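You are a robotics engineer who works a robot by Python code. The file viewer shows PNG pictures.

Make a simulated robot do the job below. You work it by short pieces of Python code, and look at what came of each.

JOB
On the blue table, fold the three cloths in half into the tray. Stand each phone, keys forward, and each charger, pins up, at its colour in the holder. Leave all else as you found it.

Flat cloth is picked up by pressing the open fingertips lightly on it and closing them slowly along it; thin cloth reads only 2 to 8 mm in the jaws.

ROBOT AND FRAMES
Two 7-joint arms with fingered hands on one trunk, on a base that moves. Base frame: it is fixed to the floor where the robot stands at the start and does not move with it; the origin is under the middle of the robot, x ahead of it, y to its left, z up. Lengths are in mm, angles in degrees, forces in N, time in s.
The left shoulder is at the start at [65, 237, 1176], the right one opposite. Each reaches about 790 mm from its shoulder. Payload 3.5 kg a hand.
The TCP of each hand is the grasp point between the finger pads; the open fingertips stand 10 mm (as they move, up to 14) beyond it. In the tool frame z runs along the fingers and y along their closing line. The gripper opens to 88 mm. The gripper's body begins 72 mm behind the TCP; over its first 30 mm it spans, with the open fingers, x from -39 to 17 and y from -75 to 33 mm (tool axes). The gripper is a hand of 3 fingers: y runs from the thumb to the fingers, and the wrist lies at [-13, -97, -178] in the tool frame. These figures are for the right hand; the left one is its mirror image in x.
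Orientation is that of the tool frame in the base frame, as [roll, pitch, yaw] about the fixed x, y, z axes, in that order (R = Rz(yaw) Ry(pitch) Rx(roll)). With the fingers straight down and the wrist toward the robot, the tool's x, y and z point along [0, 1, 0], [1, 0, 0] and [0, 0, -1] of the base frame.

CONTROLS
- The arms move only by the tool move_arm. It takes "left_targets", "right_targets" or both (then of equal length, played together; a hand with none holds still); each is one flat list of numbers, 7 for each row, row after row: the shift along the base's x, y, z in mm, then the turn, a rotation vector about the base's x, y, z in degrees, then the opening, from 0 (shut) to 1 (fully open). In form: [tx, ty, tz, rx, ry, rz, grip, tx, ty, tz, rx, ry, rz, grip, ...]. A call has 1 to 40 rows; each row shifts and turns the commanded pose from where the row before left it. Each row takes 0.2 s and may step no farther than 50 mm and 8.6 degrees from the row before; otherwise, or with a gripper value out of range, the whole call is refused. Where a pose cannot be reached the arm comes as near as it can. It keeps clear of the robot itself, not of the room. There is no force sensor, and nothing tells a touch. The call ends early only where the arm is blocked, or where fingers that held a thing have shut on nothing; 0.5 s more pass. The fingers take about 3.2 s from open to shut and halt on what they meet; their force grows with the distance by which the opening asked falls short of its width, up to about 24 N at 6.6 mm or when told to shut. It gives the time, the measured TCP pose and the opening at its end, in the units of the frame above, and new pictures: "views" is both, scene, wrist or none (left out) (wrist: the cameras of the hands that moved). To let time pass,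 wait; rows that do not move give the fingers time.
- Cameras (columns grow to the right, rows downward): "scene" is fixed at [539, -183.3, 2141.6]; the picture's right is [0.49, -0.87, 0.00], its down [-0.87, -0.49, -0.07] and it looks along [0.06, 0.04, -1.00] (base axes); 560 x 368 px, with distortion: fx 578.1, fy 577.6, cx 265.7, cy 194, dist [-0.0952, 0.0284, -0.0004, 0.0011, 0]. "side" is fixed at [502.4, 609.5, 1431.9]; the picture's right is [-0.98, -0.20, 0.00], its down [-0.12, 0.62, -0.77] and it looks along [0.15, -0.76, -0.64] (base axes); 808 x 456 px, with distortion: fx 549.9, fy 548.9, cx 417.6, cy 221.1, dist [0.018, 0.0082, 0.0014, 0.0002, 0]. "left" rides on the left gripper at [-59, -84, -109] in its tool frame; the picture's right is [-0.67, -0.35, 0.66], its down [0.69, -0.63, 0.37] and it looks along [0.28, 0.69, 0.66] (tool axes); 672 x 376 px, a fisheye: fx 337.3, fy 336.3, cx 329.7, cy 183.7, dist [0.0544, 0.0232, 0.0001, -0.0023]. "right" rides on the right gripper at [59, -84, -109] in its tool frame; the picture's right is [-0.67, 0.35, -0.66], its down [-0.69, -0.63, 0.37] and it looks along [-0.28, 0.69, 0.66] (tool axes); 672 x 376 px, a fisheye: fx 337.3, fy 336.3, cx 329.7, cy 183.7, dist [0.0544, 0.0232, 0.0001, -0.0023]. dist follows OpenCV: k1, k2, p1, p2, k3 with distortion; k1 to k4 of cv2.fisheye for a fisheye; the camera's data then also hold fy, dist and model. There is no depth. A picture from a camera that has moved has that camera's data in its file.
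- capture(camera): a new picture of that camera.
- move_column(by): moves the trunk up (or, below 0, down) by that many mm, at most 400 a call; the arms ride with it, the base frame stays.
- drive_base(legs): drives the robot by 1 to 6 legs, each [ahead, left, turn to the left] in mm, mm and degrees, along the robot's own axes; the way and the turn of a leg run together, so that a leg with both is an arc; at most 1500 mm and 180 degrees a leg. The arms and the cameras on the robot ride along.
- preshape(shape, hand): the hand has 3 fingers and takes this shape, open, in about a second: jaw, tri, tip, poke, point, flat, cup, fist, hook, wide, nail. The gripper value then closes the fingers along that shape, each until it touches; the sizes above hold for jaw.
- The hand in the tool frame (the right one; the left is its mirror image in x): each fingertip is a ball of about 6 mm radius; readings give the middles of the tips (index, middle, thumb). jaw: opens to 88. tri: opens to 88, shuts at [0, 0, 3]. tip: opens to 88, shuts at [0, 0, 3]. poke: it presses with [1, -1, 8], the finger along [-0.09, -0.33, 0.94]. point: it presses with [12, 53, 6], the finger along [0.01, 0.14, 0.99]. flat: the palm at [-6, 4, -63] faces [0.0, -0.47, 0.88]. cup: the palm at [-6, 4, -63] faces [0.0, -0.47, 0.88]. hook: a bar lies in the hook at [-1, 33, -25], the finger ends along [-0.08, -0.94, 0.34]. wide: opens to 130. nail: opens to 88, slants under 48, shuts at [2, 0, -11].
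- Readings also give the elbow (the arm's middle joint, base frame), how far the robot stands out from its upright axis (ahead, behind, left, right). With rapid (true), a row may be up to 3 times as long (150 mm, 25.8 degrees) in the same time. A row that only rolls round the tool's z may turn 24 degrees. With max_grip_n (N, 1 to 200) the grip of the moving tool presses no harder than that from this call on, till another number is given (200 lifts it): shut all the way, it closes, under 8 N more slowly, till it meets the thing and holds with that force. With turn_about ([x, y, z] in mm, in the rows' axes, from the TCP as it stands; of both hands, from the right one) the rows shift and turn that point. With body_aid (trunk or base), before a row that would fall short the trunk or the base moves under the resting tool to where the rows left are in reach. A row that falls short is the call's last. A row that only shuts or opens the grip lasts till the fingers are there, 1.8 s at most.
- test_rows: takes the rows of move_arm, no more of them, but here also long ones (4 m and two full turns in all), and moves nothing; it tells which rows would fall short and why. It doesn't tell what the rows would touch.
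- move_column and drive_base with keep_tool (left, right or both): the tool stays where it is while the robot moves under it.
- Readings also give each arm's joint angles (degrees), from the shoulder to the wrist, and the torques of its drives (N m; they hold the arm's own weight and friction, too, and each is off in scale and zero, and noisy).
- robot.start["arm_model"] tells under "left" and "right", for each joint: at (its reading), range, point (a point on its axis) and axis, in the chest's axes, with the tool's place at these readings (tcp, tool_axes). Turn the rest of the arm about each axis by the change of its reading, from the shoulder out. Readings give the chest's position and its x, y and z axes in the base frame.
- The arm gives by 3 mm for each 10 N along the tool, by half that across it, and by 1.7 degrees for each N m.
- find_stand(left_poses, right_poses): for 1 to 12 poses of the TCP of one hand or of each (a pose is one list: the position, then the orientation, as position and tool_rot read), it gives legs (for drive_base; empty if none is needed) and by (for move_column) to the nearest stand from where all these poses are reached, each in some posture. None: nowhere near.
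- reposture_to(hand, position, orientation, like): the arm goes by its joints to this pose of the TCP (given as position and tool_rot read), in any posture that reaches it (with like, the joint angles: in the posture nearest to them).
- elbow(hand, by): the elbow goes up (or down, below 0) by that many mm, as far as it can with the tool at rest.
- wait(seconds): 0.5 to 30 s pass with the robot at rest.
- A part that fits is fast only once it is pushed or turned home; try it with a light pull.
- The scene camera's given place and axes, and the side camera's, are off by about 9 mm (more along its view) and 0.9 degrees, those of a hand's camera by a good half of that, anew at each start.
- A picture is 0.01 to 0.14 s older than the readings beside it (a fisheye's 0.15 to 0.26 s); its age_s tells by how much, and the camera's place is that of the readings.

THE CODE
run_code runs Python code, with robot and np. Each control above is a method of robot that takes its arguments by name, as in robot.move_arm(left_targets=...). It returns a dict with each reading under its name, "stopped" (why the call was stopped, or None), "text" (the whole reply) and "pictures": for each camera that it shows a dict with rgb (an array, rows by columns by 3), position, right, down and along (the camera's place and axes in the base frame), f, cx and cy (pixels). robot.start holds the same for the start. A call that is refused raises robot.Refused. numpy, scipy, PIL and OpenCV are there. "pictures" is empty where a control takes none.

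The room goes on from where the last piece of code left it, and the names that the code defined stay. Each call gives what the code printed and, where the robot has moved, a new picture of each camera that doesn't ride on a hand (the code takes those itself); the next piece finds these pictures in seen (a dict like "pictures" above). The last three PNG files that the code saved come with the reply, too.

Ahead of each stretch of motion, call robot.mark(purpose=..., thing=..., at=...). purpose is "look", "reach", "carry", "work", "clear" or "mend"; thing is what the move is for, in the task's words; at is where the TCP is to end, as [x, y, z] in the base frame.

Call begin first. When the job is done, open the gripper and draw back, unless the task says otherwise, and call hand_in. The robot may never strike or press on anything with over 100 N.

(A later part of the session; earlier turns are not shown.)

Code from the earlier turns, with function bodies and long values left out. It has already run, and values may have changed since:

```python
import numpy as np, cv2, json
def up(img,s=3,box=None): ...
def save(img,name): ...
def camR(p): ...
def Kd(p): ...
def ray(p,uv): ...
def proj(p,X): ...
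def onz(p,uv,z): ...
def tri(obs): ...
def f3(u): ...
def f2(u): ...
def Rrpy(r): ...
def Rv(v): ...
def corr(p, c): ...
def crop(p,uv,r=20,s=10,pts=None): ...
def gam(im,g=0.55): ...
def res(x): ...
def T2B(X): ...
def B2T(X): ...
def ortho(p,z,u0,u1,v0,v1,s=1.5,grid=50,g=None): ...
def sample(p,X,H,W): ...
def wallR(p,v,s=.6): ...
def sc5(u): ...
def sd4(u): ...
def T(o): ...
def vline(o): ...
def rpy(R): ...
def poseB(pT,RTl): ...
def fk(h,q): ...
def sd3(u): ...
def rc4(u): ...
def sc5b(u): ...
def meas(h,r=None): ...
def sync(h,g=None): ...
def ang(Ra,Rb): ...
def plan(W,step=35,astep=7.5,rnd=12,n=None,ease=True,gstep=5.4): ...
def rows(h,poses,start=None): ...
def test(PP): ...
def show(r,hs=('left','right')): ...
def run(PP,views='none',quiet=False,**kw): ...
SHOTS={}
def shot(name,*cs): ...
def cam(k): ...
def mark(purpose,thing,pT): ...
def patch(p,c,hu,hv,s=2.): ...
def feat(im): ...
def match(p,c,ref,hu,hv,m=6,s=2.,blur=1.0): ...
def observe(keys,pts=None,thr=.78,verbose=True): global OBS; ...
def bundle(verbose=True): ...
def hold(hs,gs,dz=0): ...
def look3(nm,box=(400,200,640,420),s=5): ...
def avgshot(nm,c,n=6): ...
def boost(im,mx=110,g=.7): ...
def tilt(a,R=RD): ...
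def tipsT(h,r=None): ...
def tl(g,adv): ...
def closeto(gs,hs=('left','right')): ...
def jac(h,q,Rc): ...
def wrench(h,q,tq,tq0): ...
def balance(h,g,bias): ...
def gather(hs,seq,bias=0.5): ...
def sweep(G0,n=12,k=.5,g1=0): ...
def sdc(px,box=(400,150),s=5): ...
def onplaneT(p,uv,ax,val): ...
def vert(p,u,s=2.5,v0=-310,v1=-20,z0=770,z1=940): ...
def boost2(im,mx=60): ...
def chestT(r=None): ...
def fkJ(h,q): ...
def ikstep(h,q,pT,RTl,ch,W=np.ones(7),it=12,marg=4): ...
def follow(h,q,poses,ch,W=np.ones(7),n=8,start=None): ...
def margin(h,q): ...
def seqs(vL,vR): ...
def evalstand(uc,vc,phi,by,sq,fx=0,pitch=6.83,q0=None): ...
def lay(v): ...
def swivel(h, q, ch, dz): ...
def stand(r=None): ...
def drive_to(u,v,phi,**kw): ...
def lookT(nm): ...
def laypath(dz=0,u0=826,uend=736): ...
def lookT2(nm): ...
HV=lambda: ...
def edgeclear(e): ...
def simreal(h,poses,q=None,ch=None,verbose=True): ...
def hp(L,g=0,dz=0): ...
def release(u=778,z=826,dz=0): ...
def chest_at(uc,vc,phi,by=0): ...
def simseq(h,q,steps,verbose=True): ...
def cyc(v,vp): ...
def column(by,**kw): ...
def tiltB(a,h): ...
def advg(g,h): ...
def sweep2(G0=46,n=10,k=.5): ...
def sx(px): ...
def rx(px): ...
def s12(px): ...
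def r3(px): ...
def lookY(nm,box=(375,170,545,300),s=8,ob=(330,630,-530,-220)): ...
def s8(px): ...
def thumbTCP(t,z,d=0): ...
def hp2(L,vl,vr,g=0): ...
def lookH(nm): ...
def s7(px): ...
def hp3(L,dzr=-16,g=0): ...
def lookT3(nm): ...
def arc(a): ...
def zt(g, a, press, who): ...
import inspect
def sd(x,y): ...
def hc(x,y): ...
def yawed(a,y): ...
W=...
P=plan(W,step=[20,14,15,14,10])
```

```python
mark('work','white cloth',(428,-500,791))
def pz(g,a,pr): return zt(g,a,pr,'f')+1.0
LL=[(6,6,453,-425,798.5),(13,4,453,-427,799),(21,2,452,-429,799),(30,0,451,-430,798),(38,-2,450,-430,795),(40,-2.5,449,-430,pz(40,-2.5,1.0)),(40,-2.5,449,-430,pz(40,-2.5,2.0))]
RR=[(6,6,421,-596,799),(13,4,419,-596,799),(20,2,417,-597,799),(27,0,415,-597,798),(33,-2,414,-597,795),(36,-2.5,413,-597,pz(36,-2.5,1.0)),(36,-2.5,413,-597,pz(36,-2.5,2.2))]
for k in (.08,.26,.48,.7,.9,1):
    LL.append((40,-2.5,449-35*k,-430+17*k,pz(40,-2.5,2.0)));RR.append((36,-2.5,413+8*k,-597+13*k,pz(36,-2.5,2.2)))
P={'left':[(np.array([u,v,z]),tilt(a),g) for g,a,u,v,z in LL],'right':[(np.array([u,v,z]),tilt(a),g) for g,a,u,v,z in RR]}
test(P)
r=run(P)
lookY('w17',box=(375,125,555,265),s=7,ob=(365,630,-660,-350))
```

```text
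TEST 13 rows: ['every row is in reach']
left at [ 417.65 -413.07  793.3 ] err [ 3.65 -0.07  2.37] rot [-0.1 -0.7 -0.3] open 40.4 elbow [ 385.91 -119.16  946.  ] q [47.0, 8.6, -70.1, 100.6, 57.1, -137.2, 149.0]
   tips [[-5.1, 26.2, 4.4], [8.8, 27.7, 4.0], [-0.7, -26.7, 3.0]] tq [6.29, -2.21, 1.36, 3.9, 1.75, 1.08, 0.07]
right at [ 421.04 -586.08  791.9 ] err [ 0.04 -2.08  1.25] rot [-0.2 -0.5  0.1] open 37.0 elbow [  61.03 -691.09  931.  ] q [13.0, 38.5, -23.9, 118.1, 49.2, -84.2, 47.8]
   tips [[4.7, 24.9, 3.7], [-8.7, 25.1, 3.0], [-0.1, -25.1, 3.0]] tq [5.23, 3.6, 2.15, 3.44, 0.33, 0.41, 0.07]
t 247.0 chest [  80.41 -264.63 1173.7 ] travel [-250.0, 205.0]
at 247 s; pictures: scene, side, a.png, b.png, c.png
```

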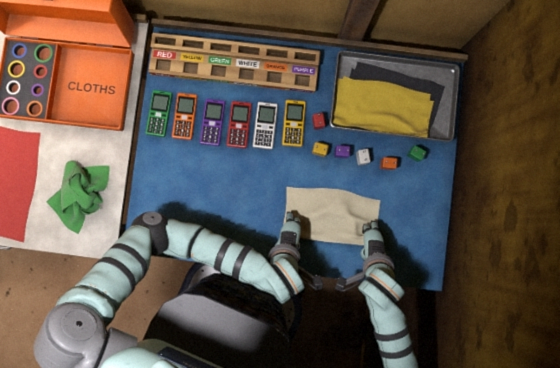

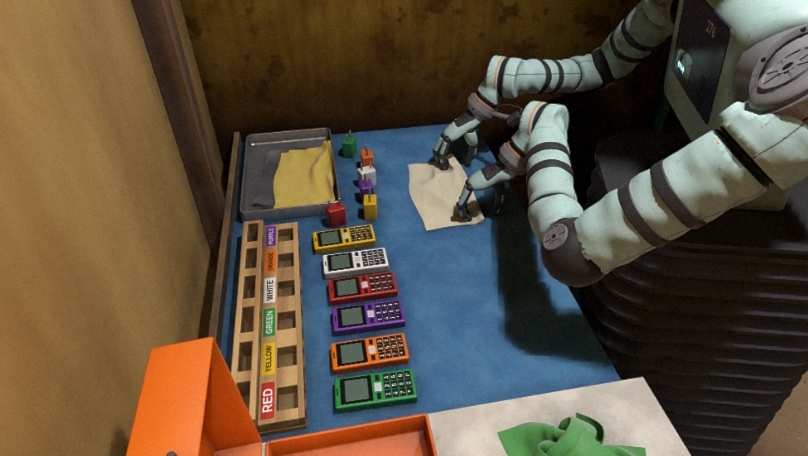

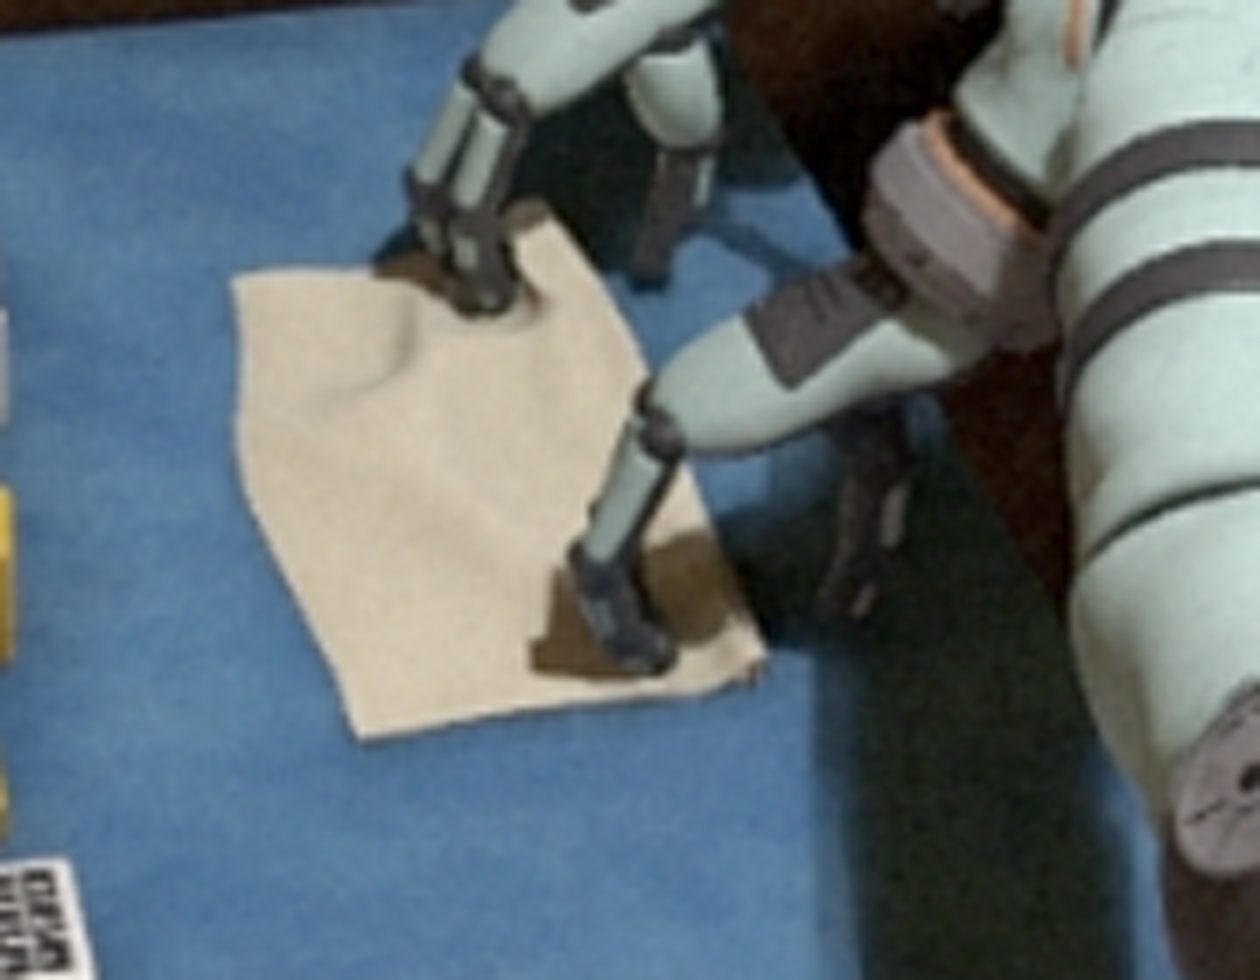

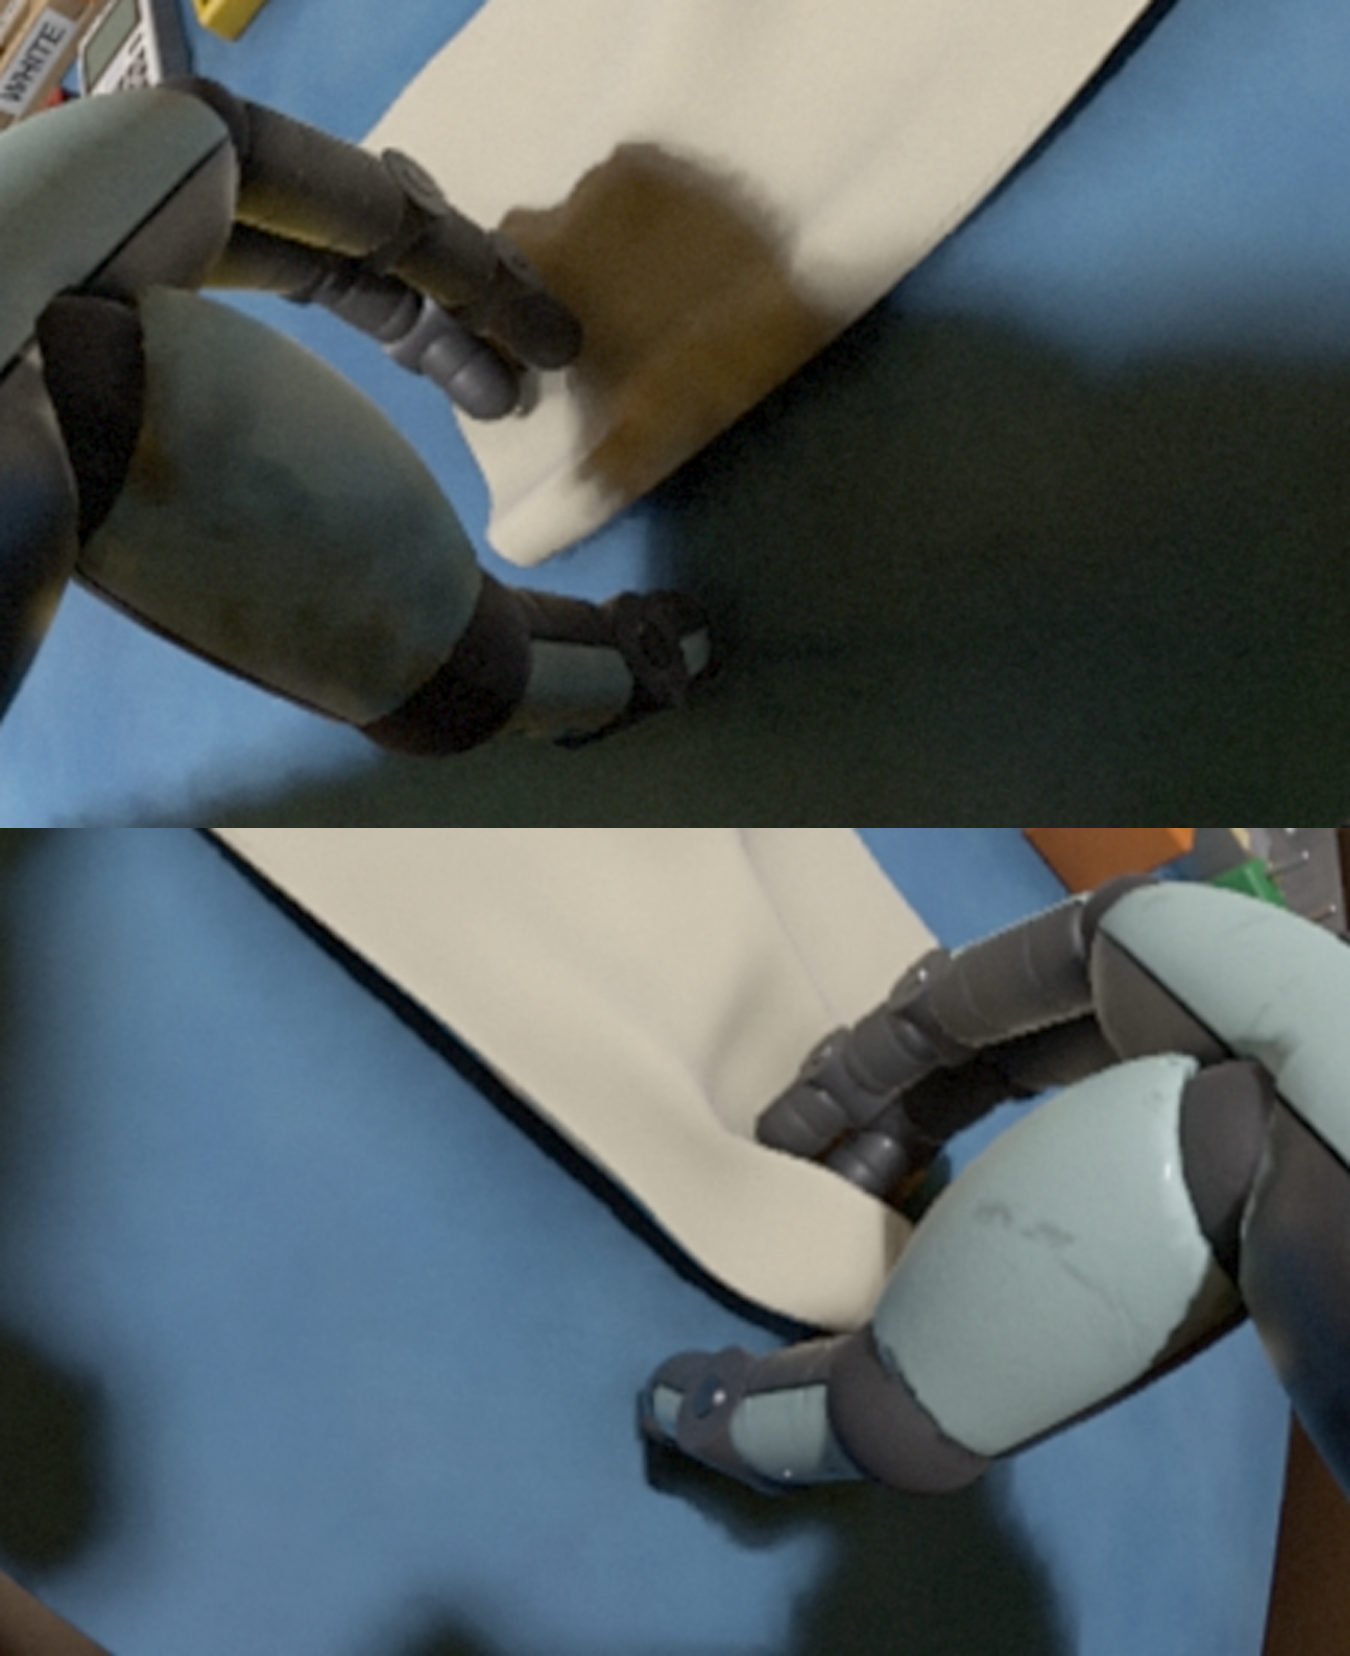

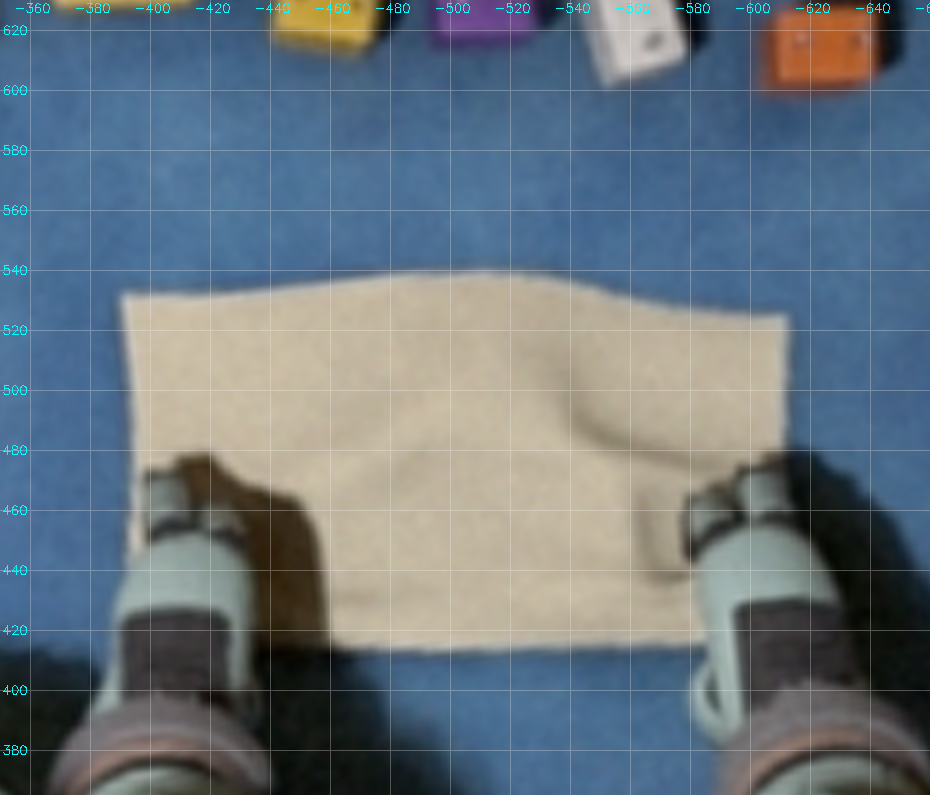

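```python
mark('reach','white cloth',(437,-500,791))
def pin(L,v,eu): return [(np.array([uf-(g/2+6)-eu,v,z]),tilt(a),g) for g,a,uf,z in L]
LL=[(40,-1,443,790.6),(35,0,442,790.3),(29,.5,441,790.1),(23,1,440,790.1),(17,2,439,790.1),(11,3,438,790.2),(5,4,437,790.6),(0,4,436,791),(0,4,436,791.3),(0,4,436,791.3)]
RR=[(36,-1,445,790.3),(32,0,445,790),(27,.5,445,789.8),(22,1,445,789.8),(16,2,444,789.8),(11,3,443,790),(5,4,442,790.4),(0,4,441,791),(0,4,441,791.3),(0,4,441,791.3)]
P={'left':pin(LL,-413,1.5),'right':pin(RR,-585,0)}
test(P)
r=run(P)
lookY('w18',box=(375,125,555,265),s=7,ob=(365,630,-660,-350))
```

```text
TEST 10 rows: ['every row is in reach']
left at [ 429.79 -413.06  793.1 ] err [ 1.29 -0.06  1.8 ] rot [ 0.  -0.1  0.1] open 0.0 elbow [ 387.76 -119.93  947.  ] q [47.7, 8.6, -72.6, 99.5, 52.0, -137.2, 150.1]
   tips [[-6.2, 3.5, 3.9], [9.1, 2.1, 3.4], [-0.3, -11.9, 3.9]] tq [9.32, 0.38, 2.49, 2.93, 0.38, 0.02, 0.05]
right at [ 434.86 -586.22  791.  ] err [-0.14 -1.22 -0.3 ] rot [ 0.2 -0.1 -0.1] open 7.0 elbow [  53.89 -684.85  927.  ] q [11.2, 37.5, -23.5, 117.2, 42.3, -75.1, 44.5]
   tips [[5.9, 7.2, 3.3], [-9.2, 7.2, 2.3], [1.1, -5.2, -0.4]] tq [5.81, 3.69, 3.41, 4.28, -0.09, 0.36, 0.09]
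t 249.6 chest [  80.09 -264.6  1173.7 ] travel [-250.0, 205.0]
at 250 s; pictures: scene, side, a.png, b.png, c.png
```

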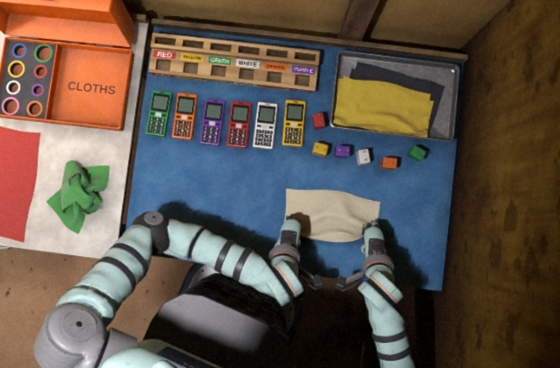

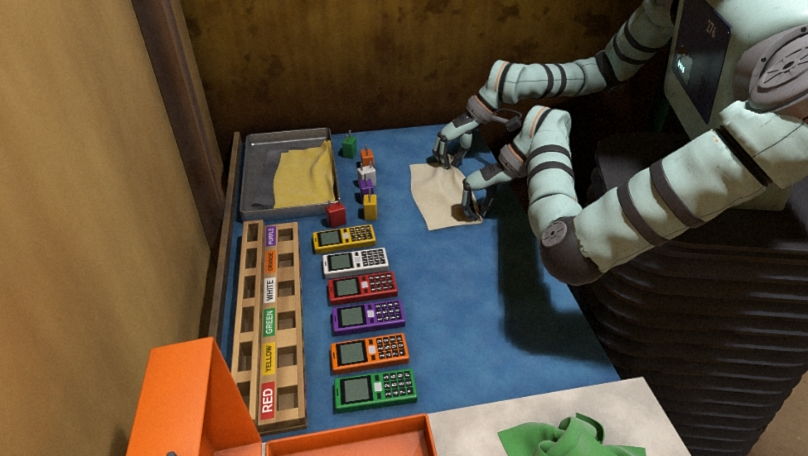

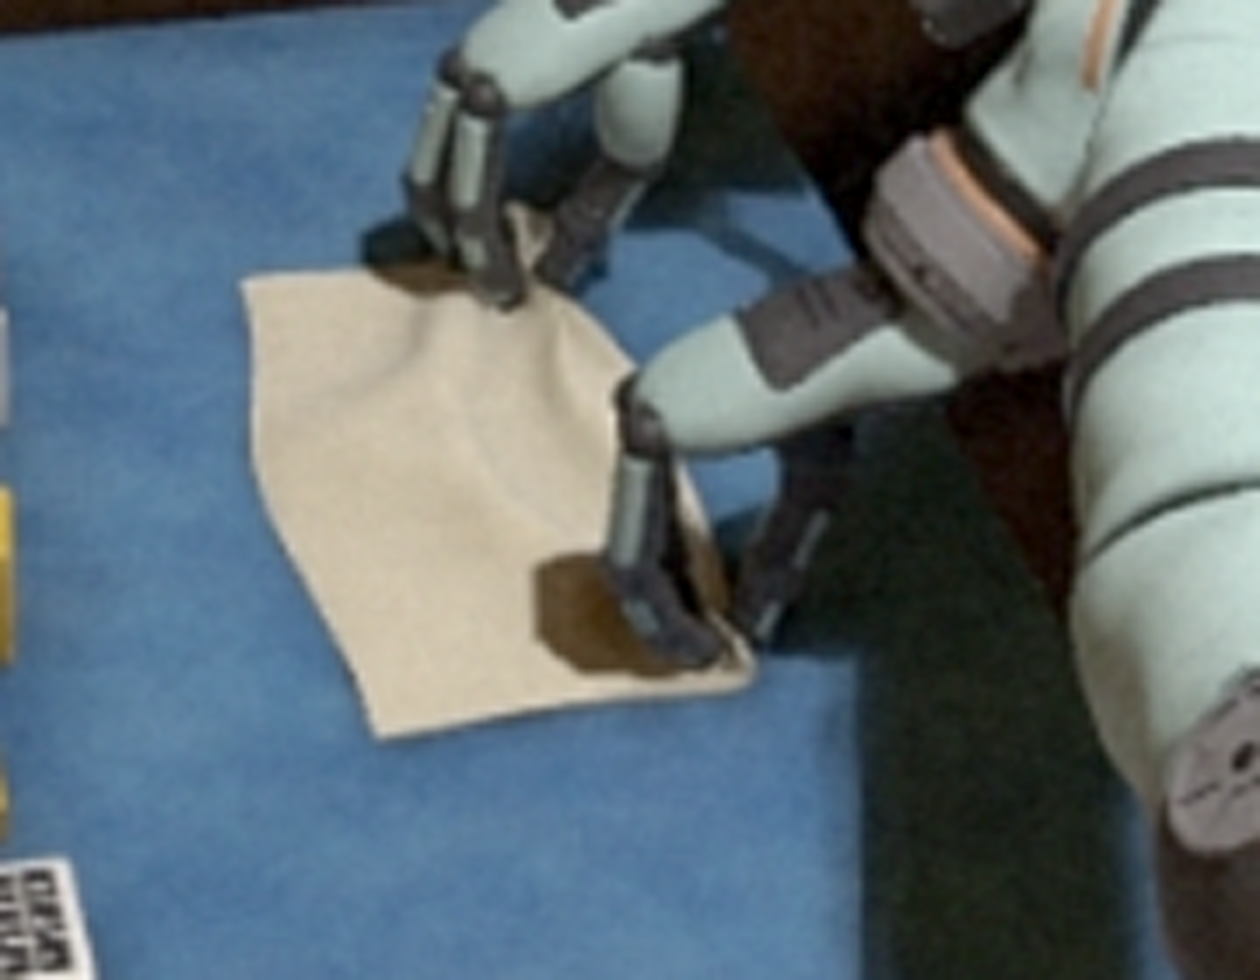

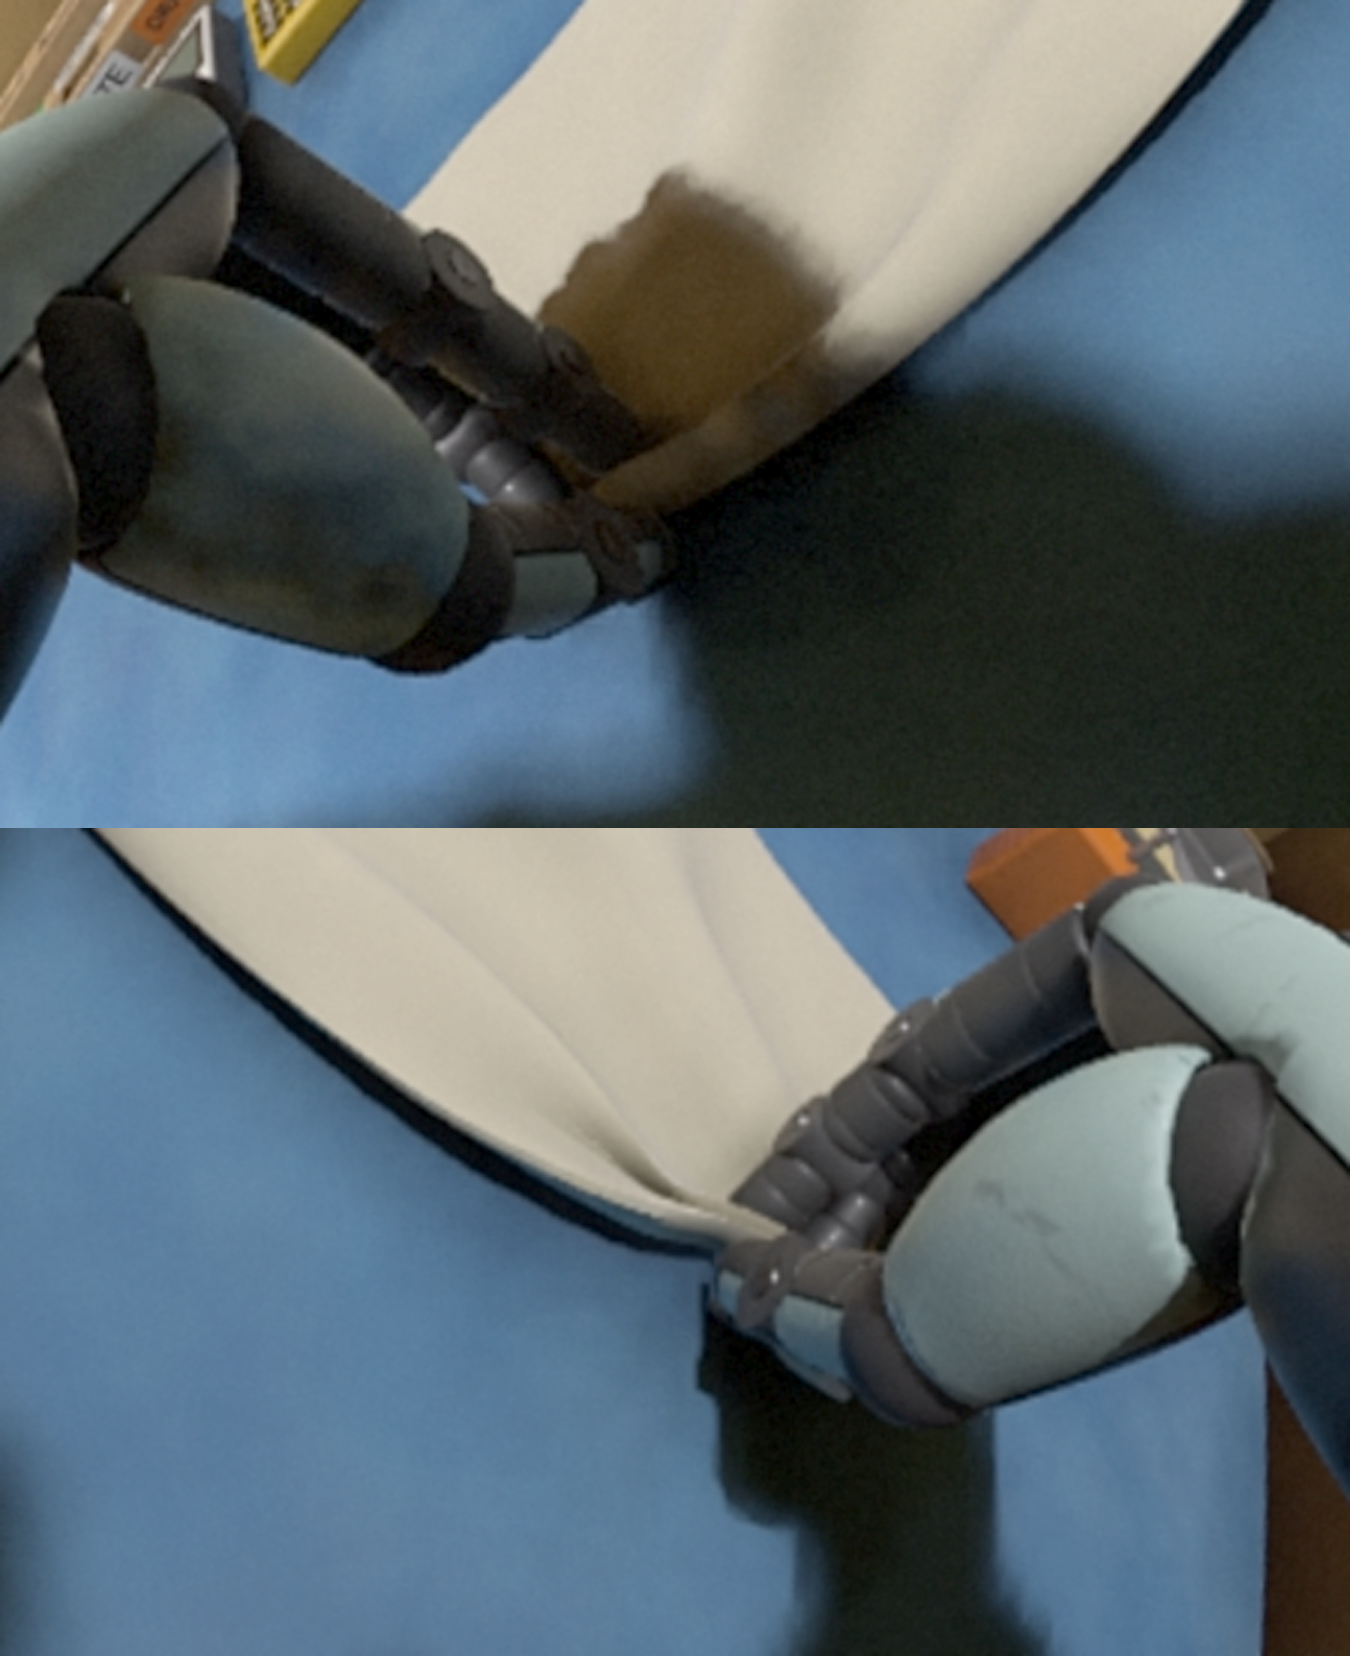

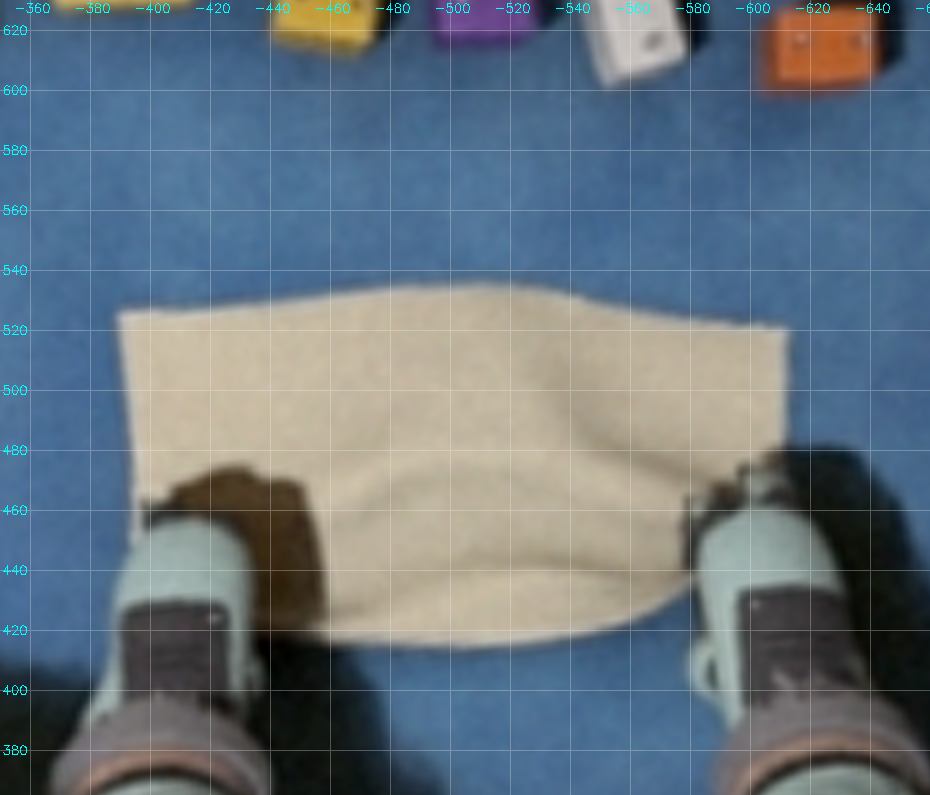

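```python
L=[(np.array([429,-413,792.3]),tilt(3),0),(np.array([430,-413,793.3]),tilt(2),0),(np.array([430,-413,793.6]),tilt(2),0)]
r=run({'left':L})
lookY('w19',box=(375,125,555,265),s=7,ob=(365,630,-660,-350))
```

```text
left at [ 431.72 -412.34  792.9 ] err [ 1.72  0.66 -0.7 ] rot [-0.1 -0.   0.1] open 0.0 elbow [ 390.37 -118.85  948.  ] q [47.9, 9.1, -71.4, 99.7, 53.5, -136.1, 148.8]
   tips [[-6.6, 0.6, 2.9], [8.3, 0.2, 2.9], [0.2, -10.3, 3.8]] tq [11.86, 0.07, 3.12, 5.11, -0.52, -0.27, 0.09]
t 250.3 chest [  81.04 -264.68 1173.6 ] travel [-250.0, 205.0]
at 250 s; pictures: scene, side, a.png, b.png, c.png
```

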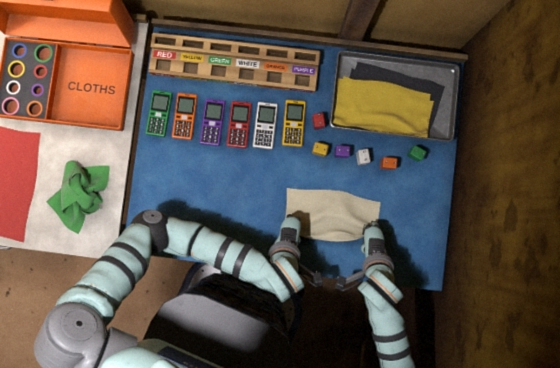

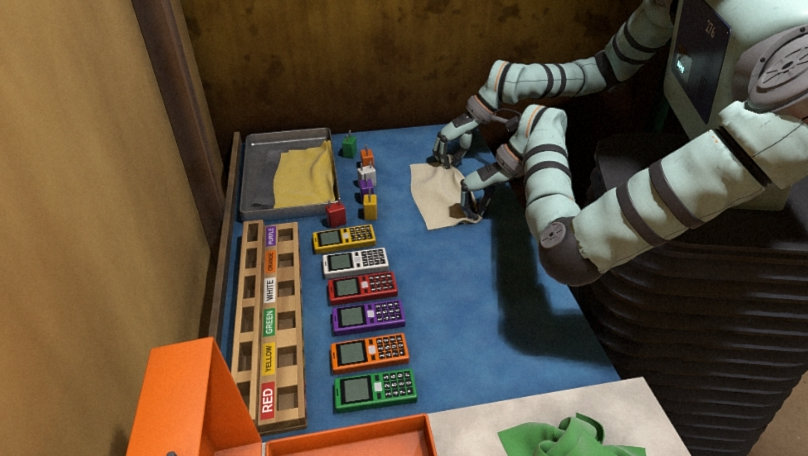

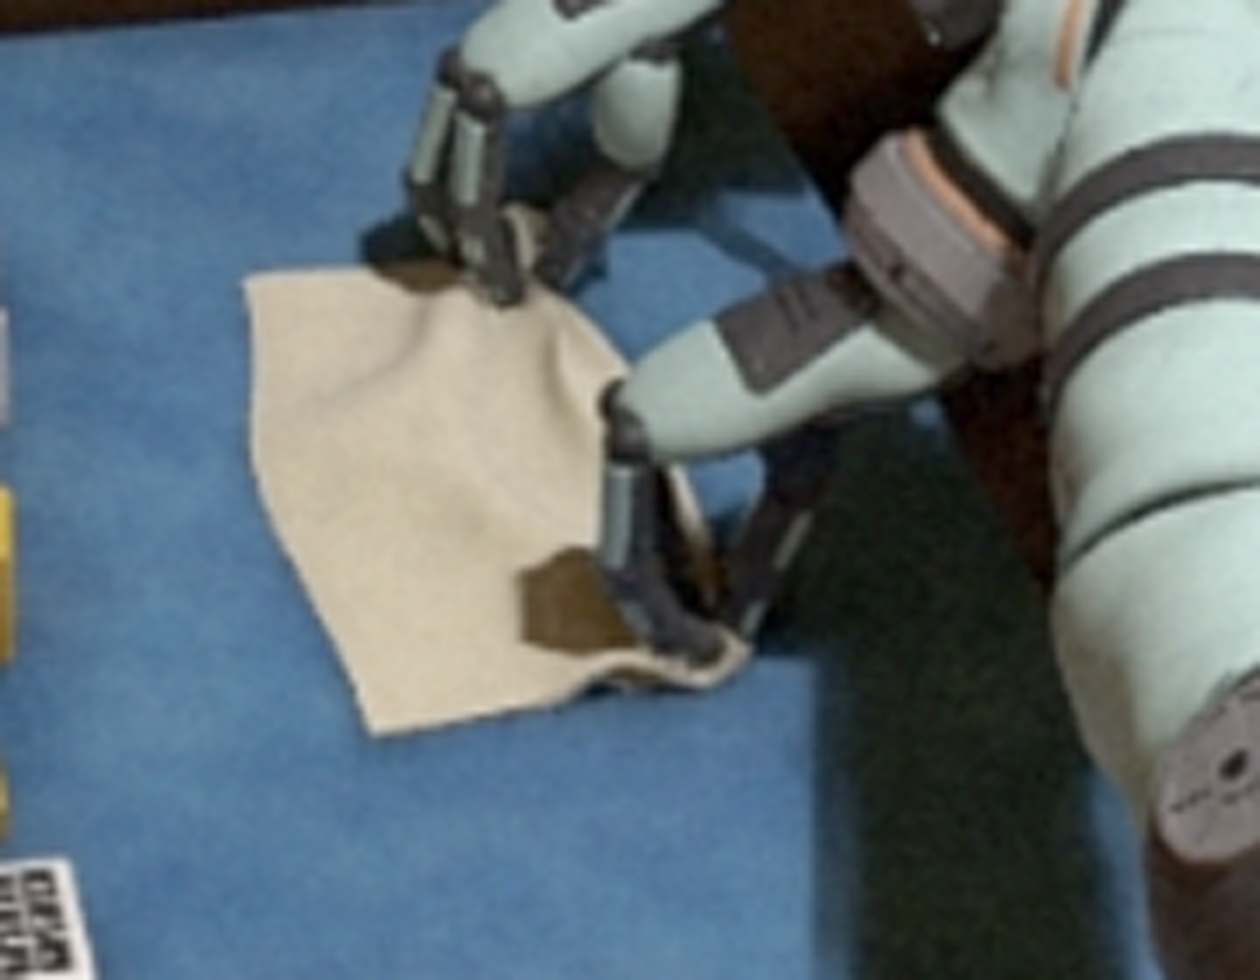

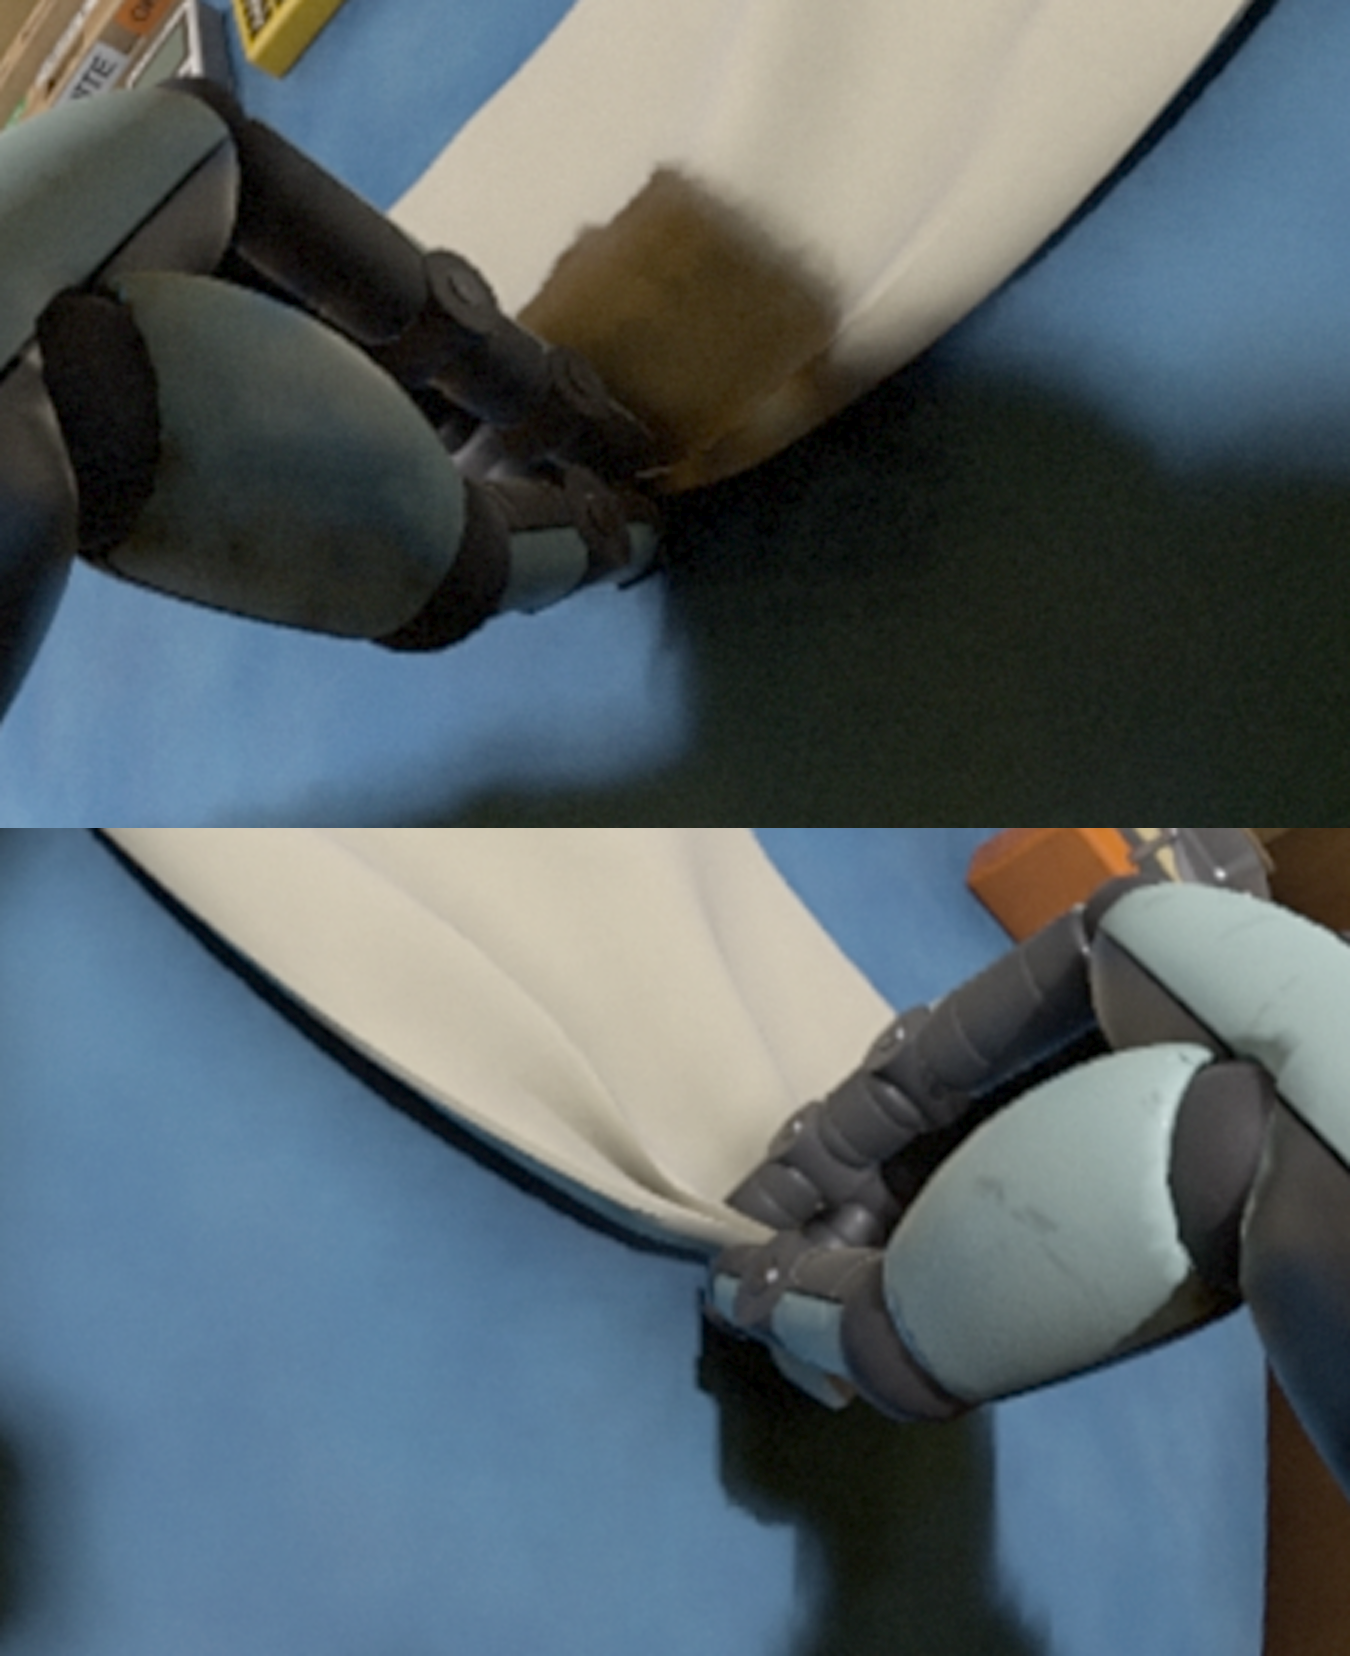

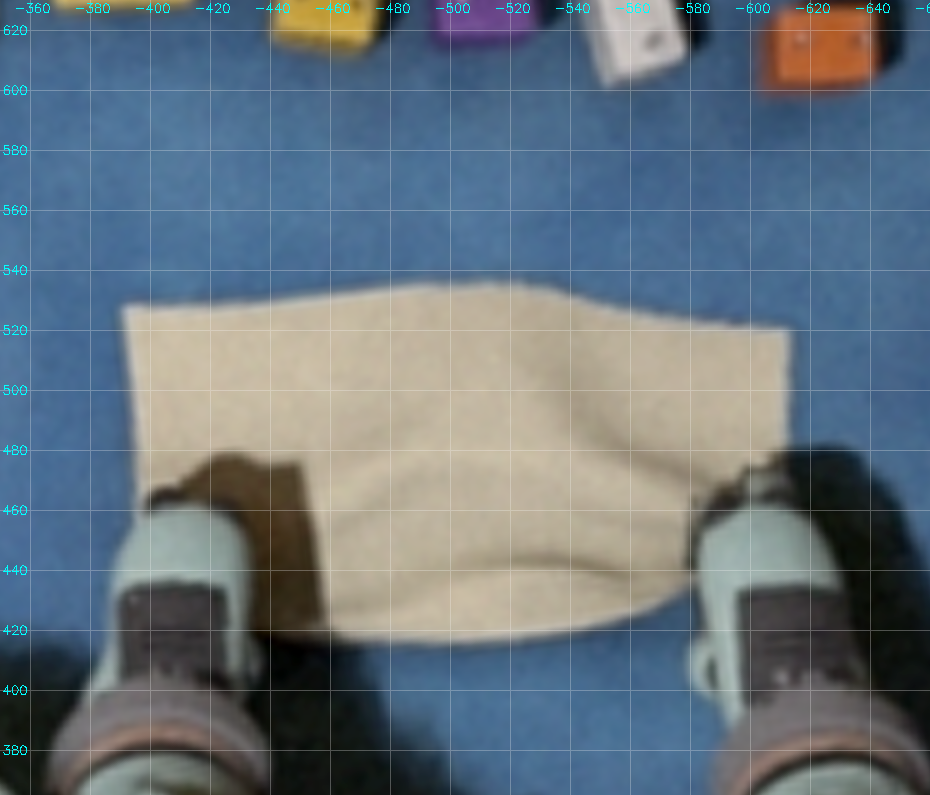

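```python
mark('carry','white cloth',(770,-610,820))
P=plan({'left':[((440,-413,812),tilt(4),0),((468,-414,858),tilt(9),0)],'right':[((445,-585,810),tilt(5),0),((472,-586,850),tilt(9),0)]},step=[10,18])
r=run(P)
lookH('w20')
```

```text
left at [ 469.48 -413.29  857.9 ] err [ 1.48  0.71 -0.1 ] rot [0.  0.1 0. ] open 0.0 elbow [ 402.37 -123.87  962.  ] q [50.7, 9.4, -64.9, 104.1, 56.9, -147.6, 149.1]
   tips [[-6.6, 0.6, 2.9], [8.3, 0.2, 2.9], [0.4, -9.1, 2.4]] tq [11.46, -0.44, 3.96, 4.76, -0.55, -0.48, 0.11]
right at [ 471.83 -587.49  849.3 ] err [-0.17 -1.49 -0.7 ] rot [ 0.2  0.1 -0.2] open 4.4 elbow [  86.26 -692.97  935.  ] q [17.5, 37.5, -20.8, 119.4, 46.2, -79.9, 47.1]
   tips [[4.9, 8.0, 3.2], [-7.9, 6.5, 2.0], [0.7, -5.3, 1.7]] tq [6.87, 4.54, 3.69, 4.59, -0.14, 0.44, 0.06]
t 252.1 chest [  81.46 -264.96 1173.8 ] travel [-250.0, 205.0]
at 252 s; pictures: scene, side, a.png, b.png
```

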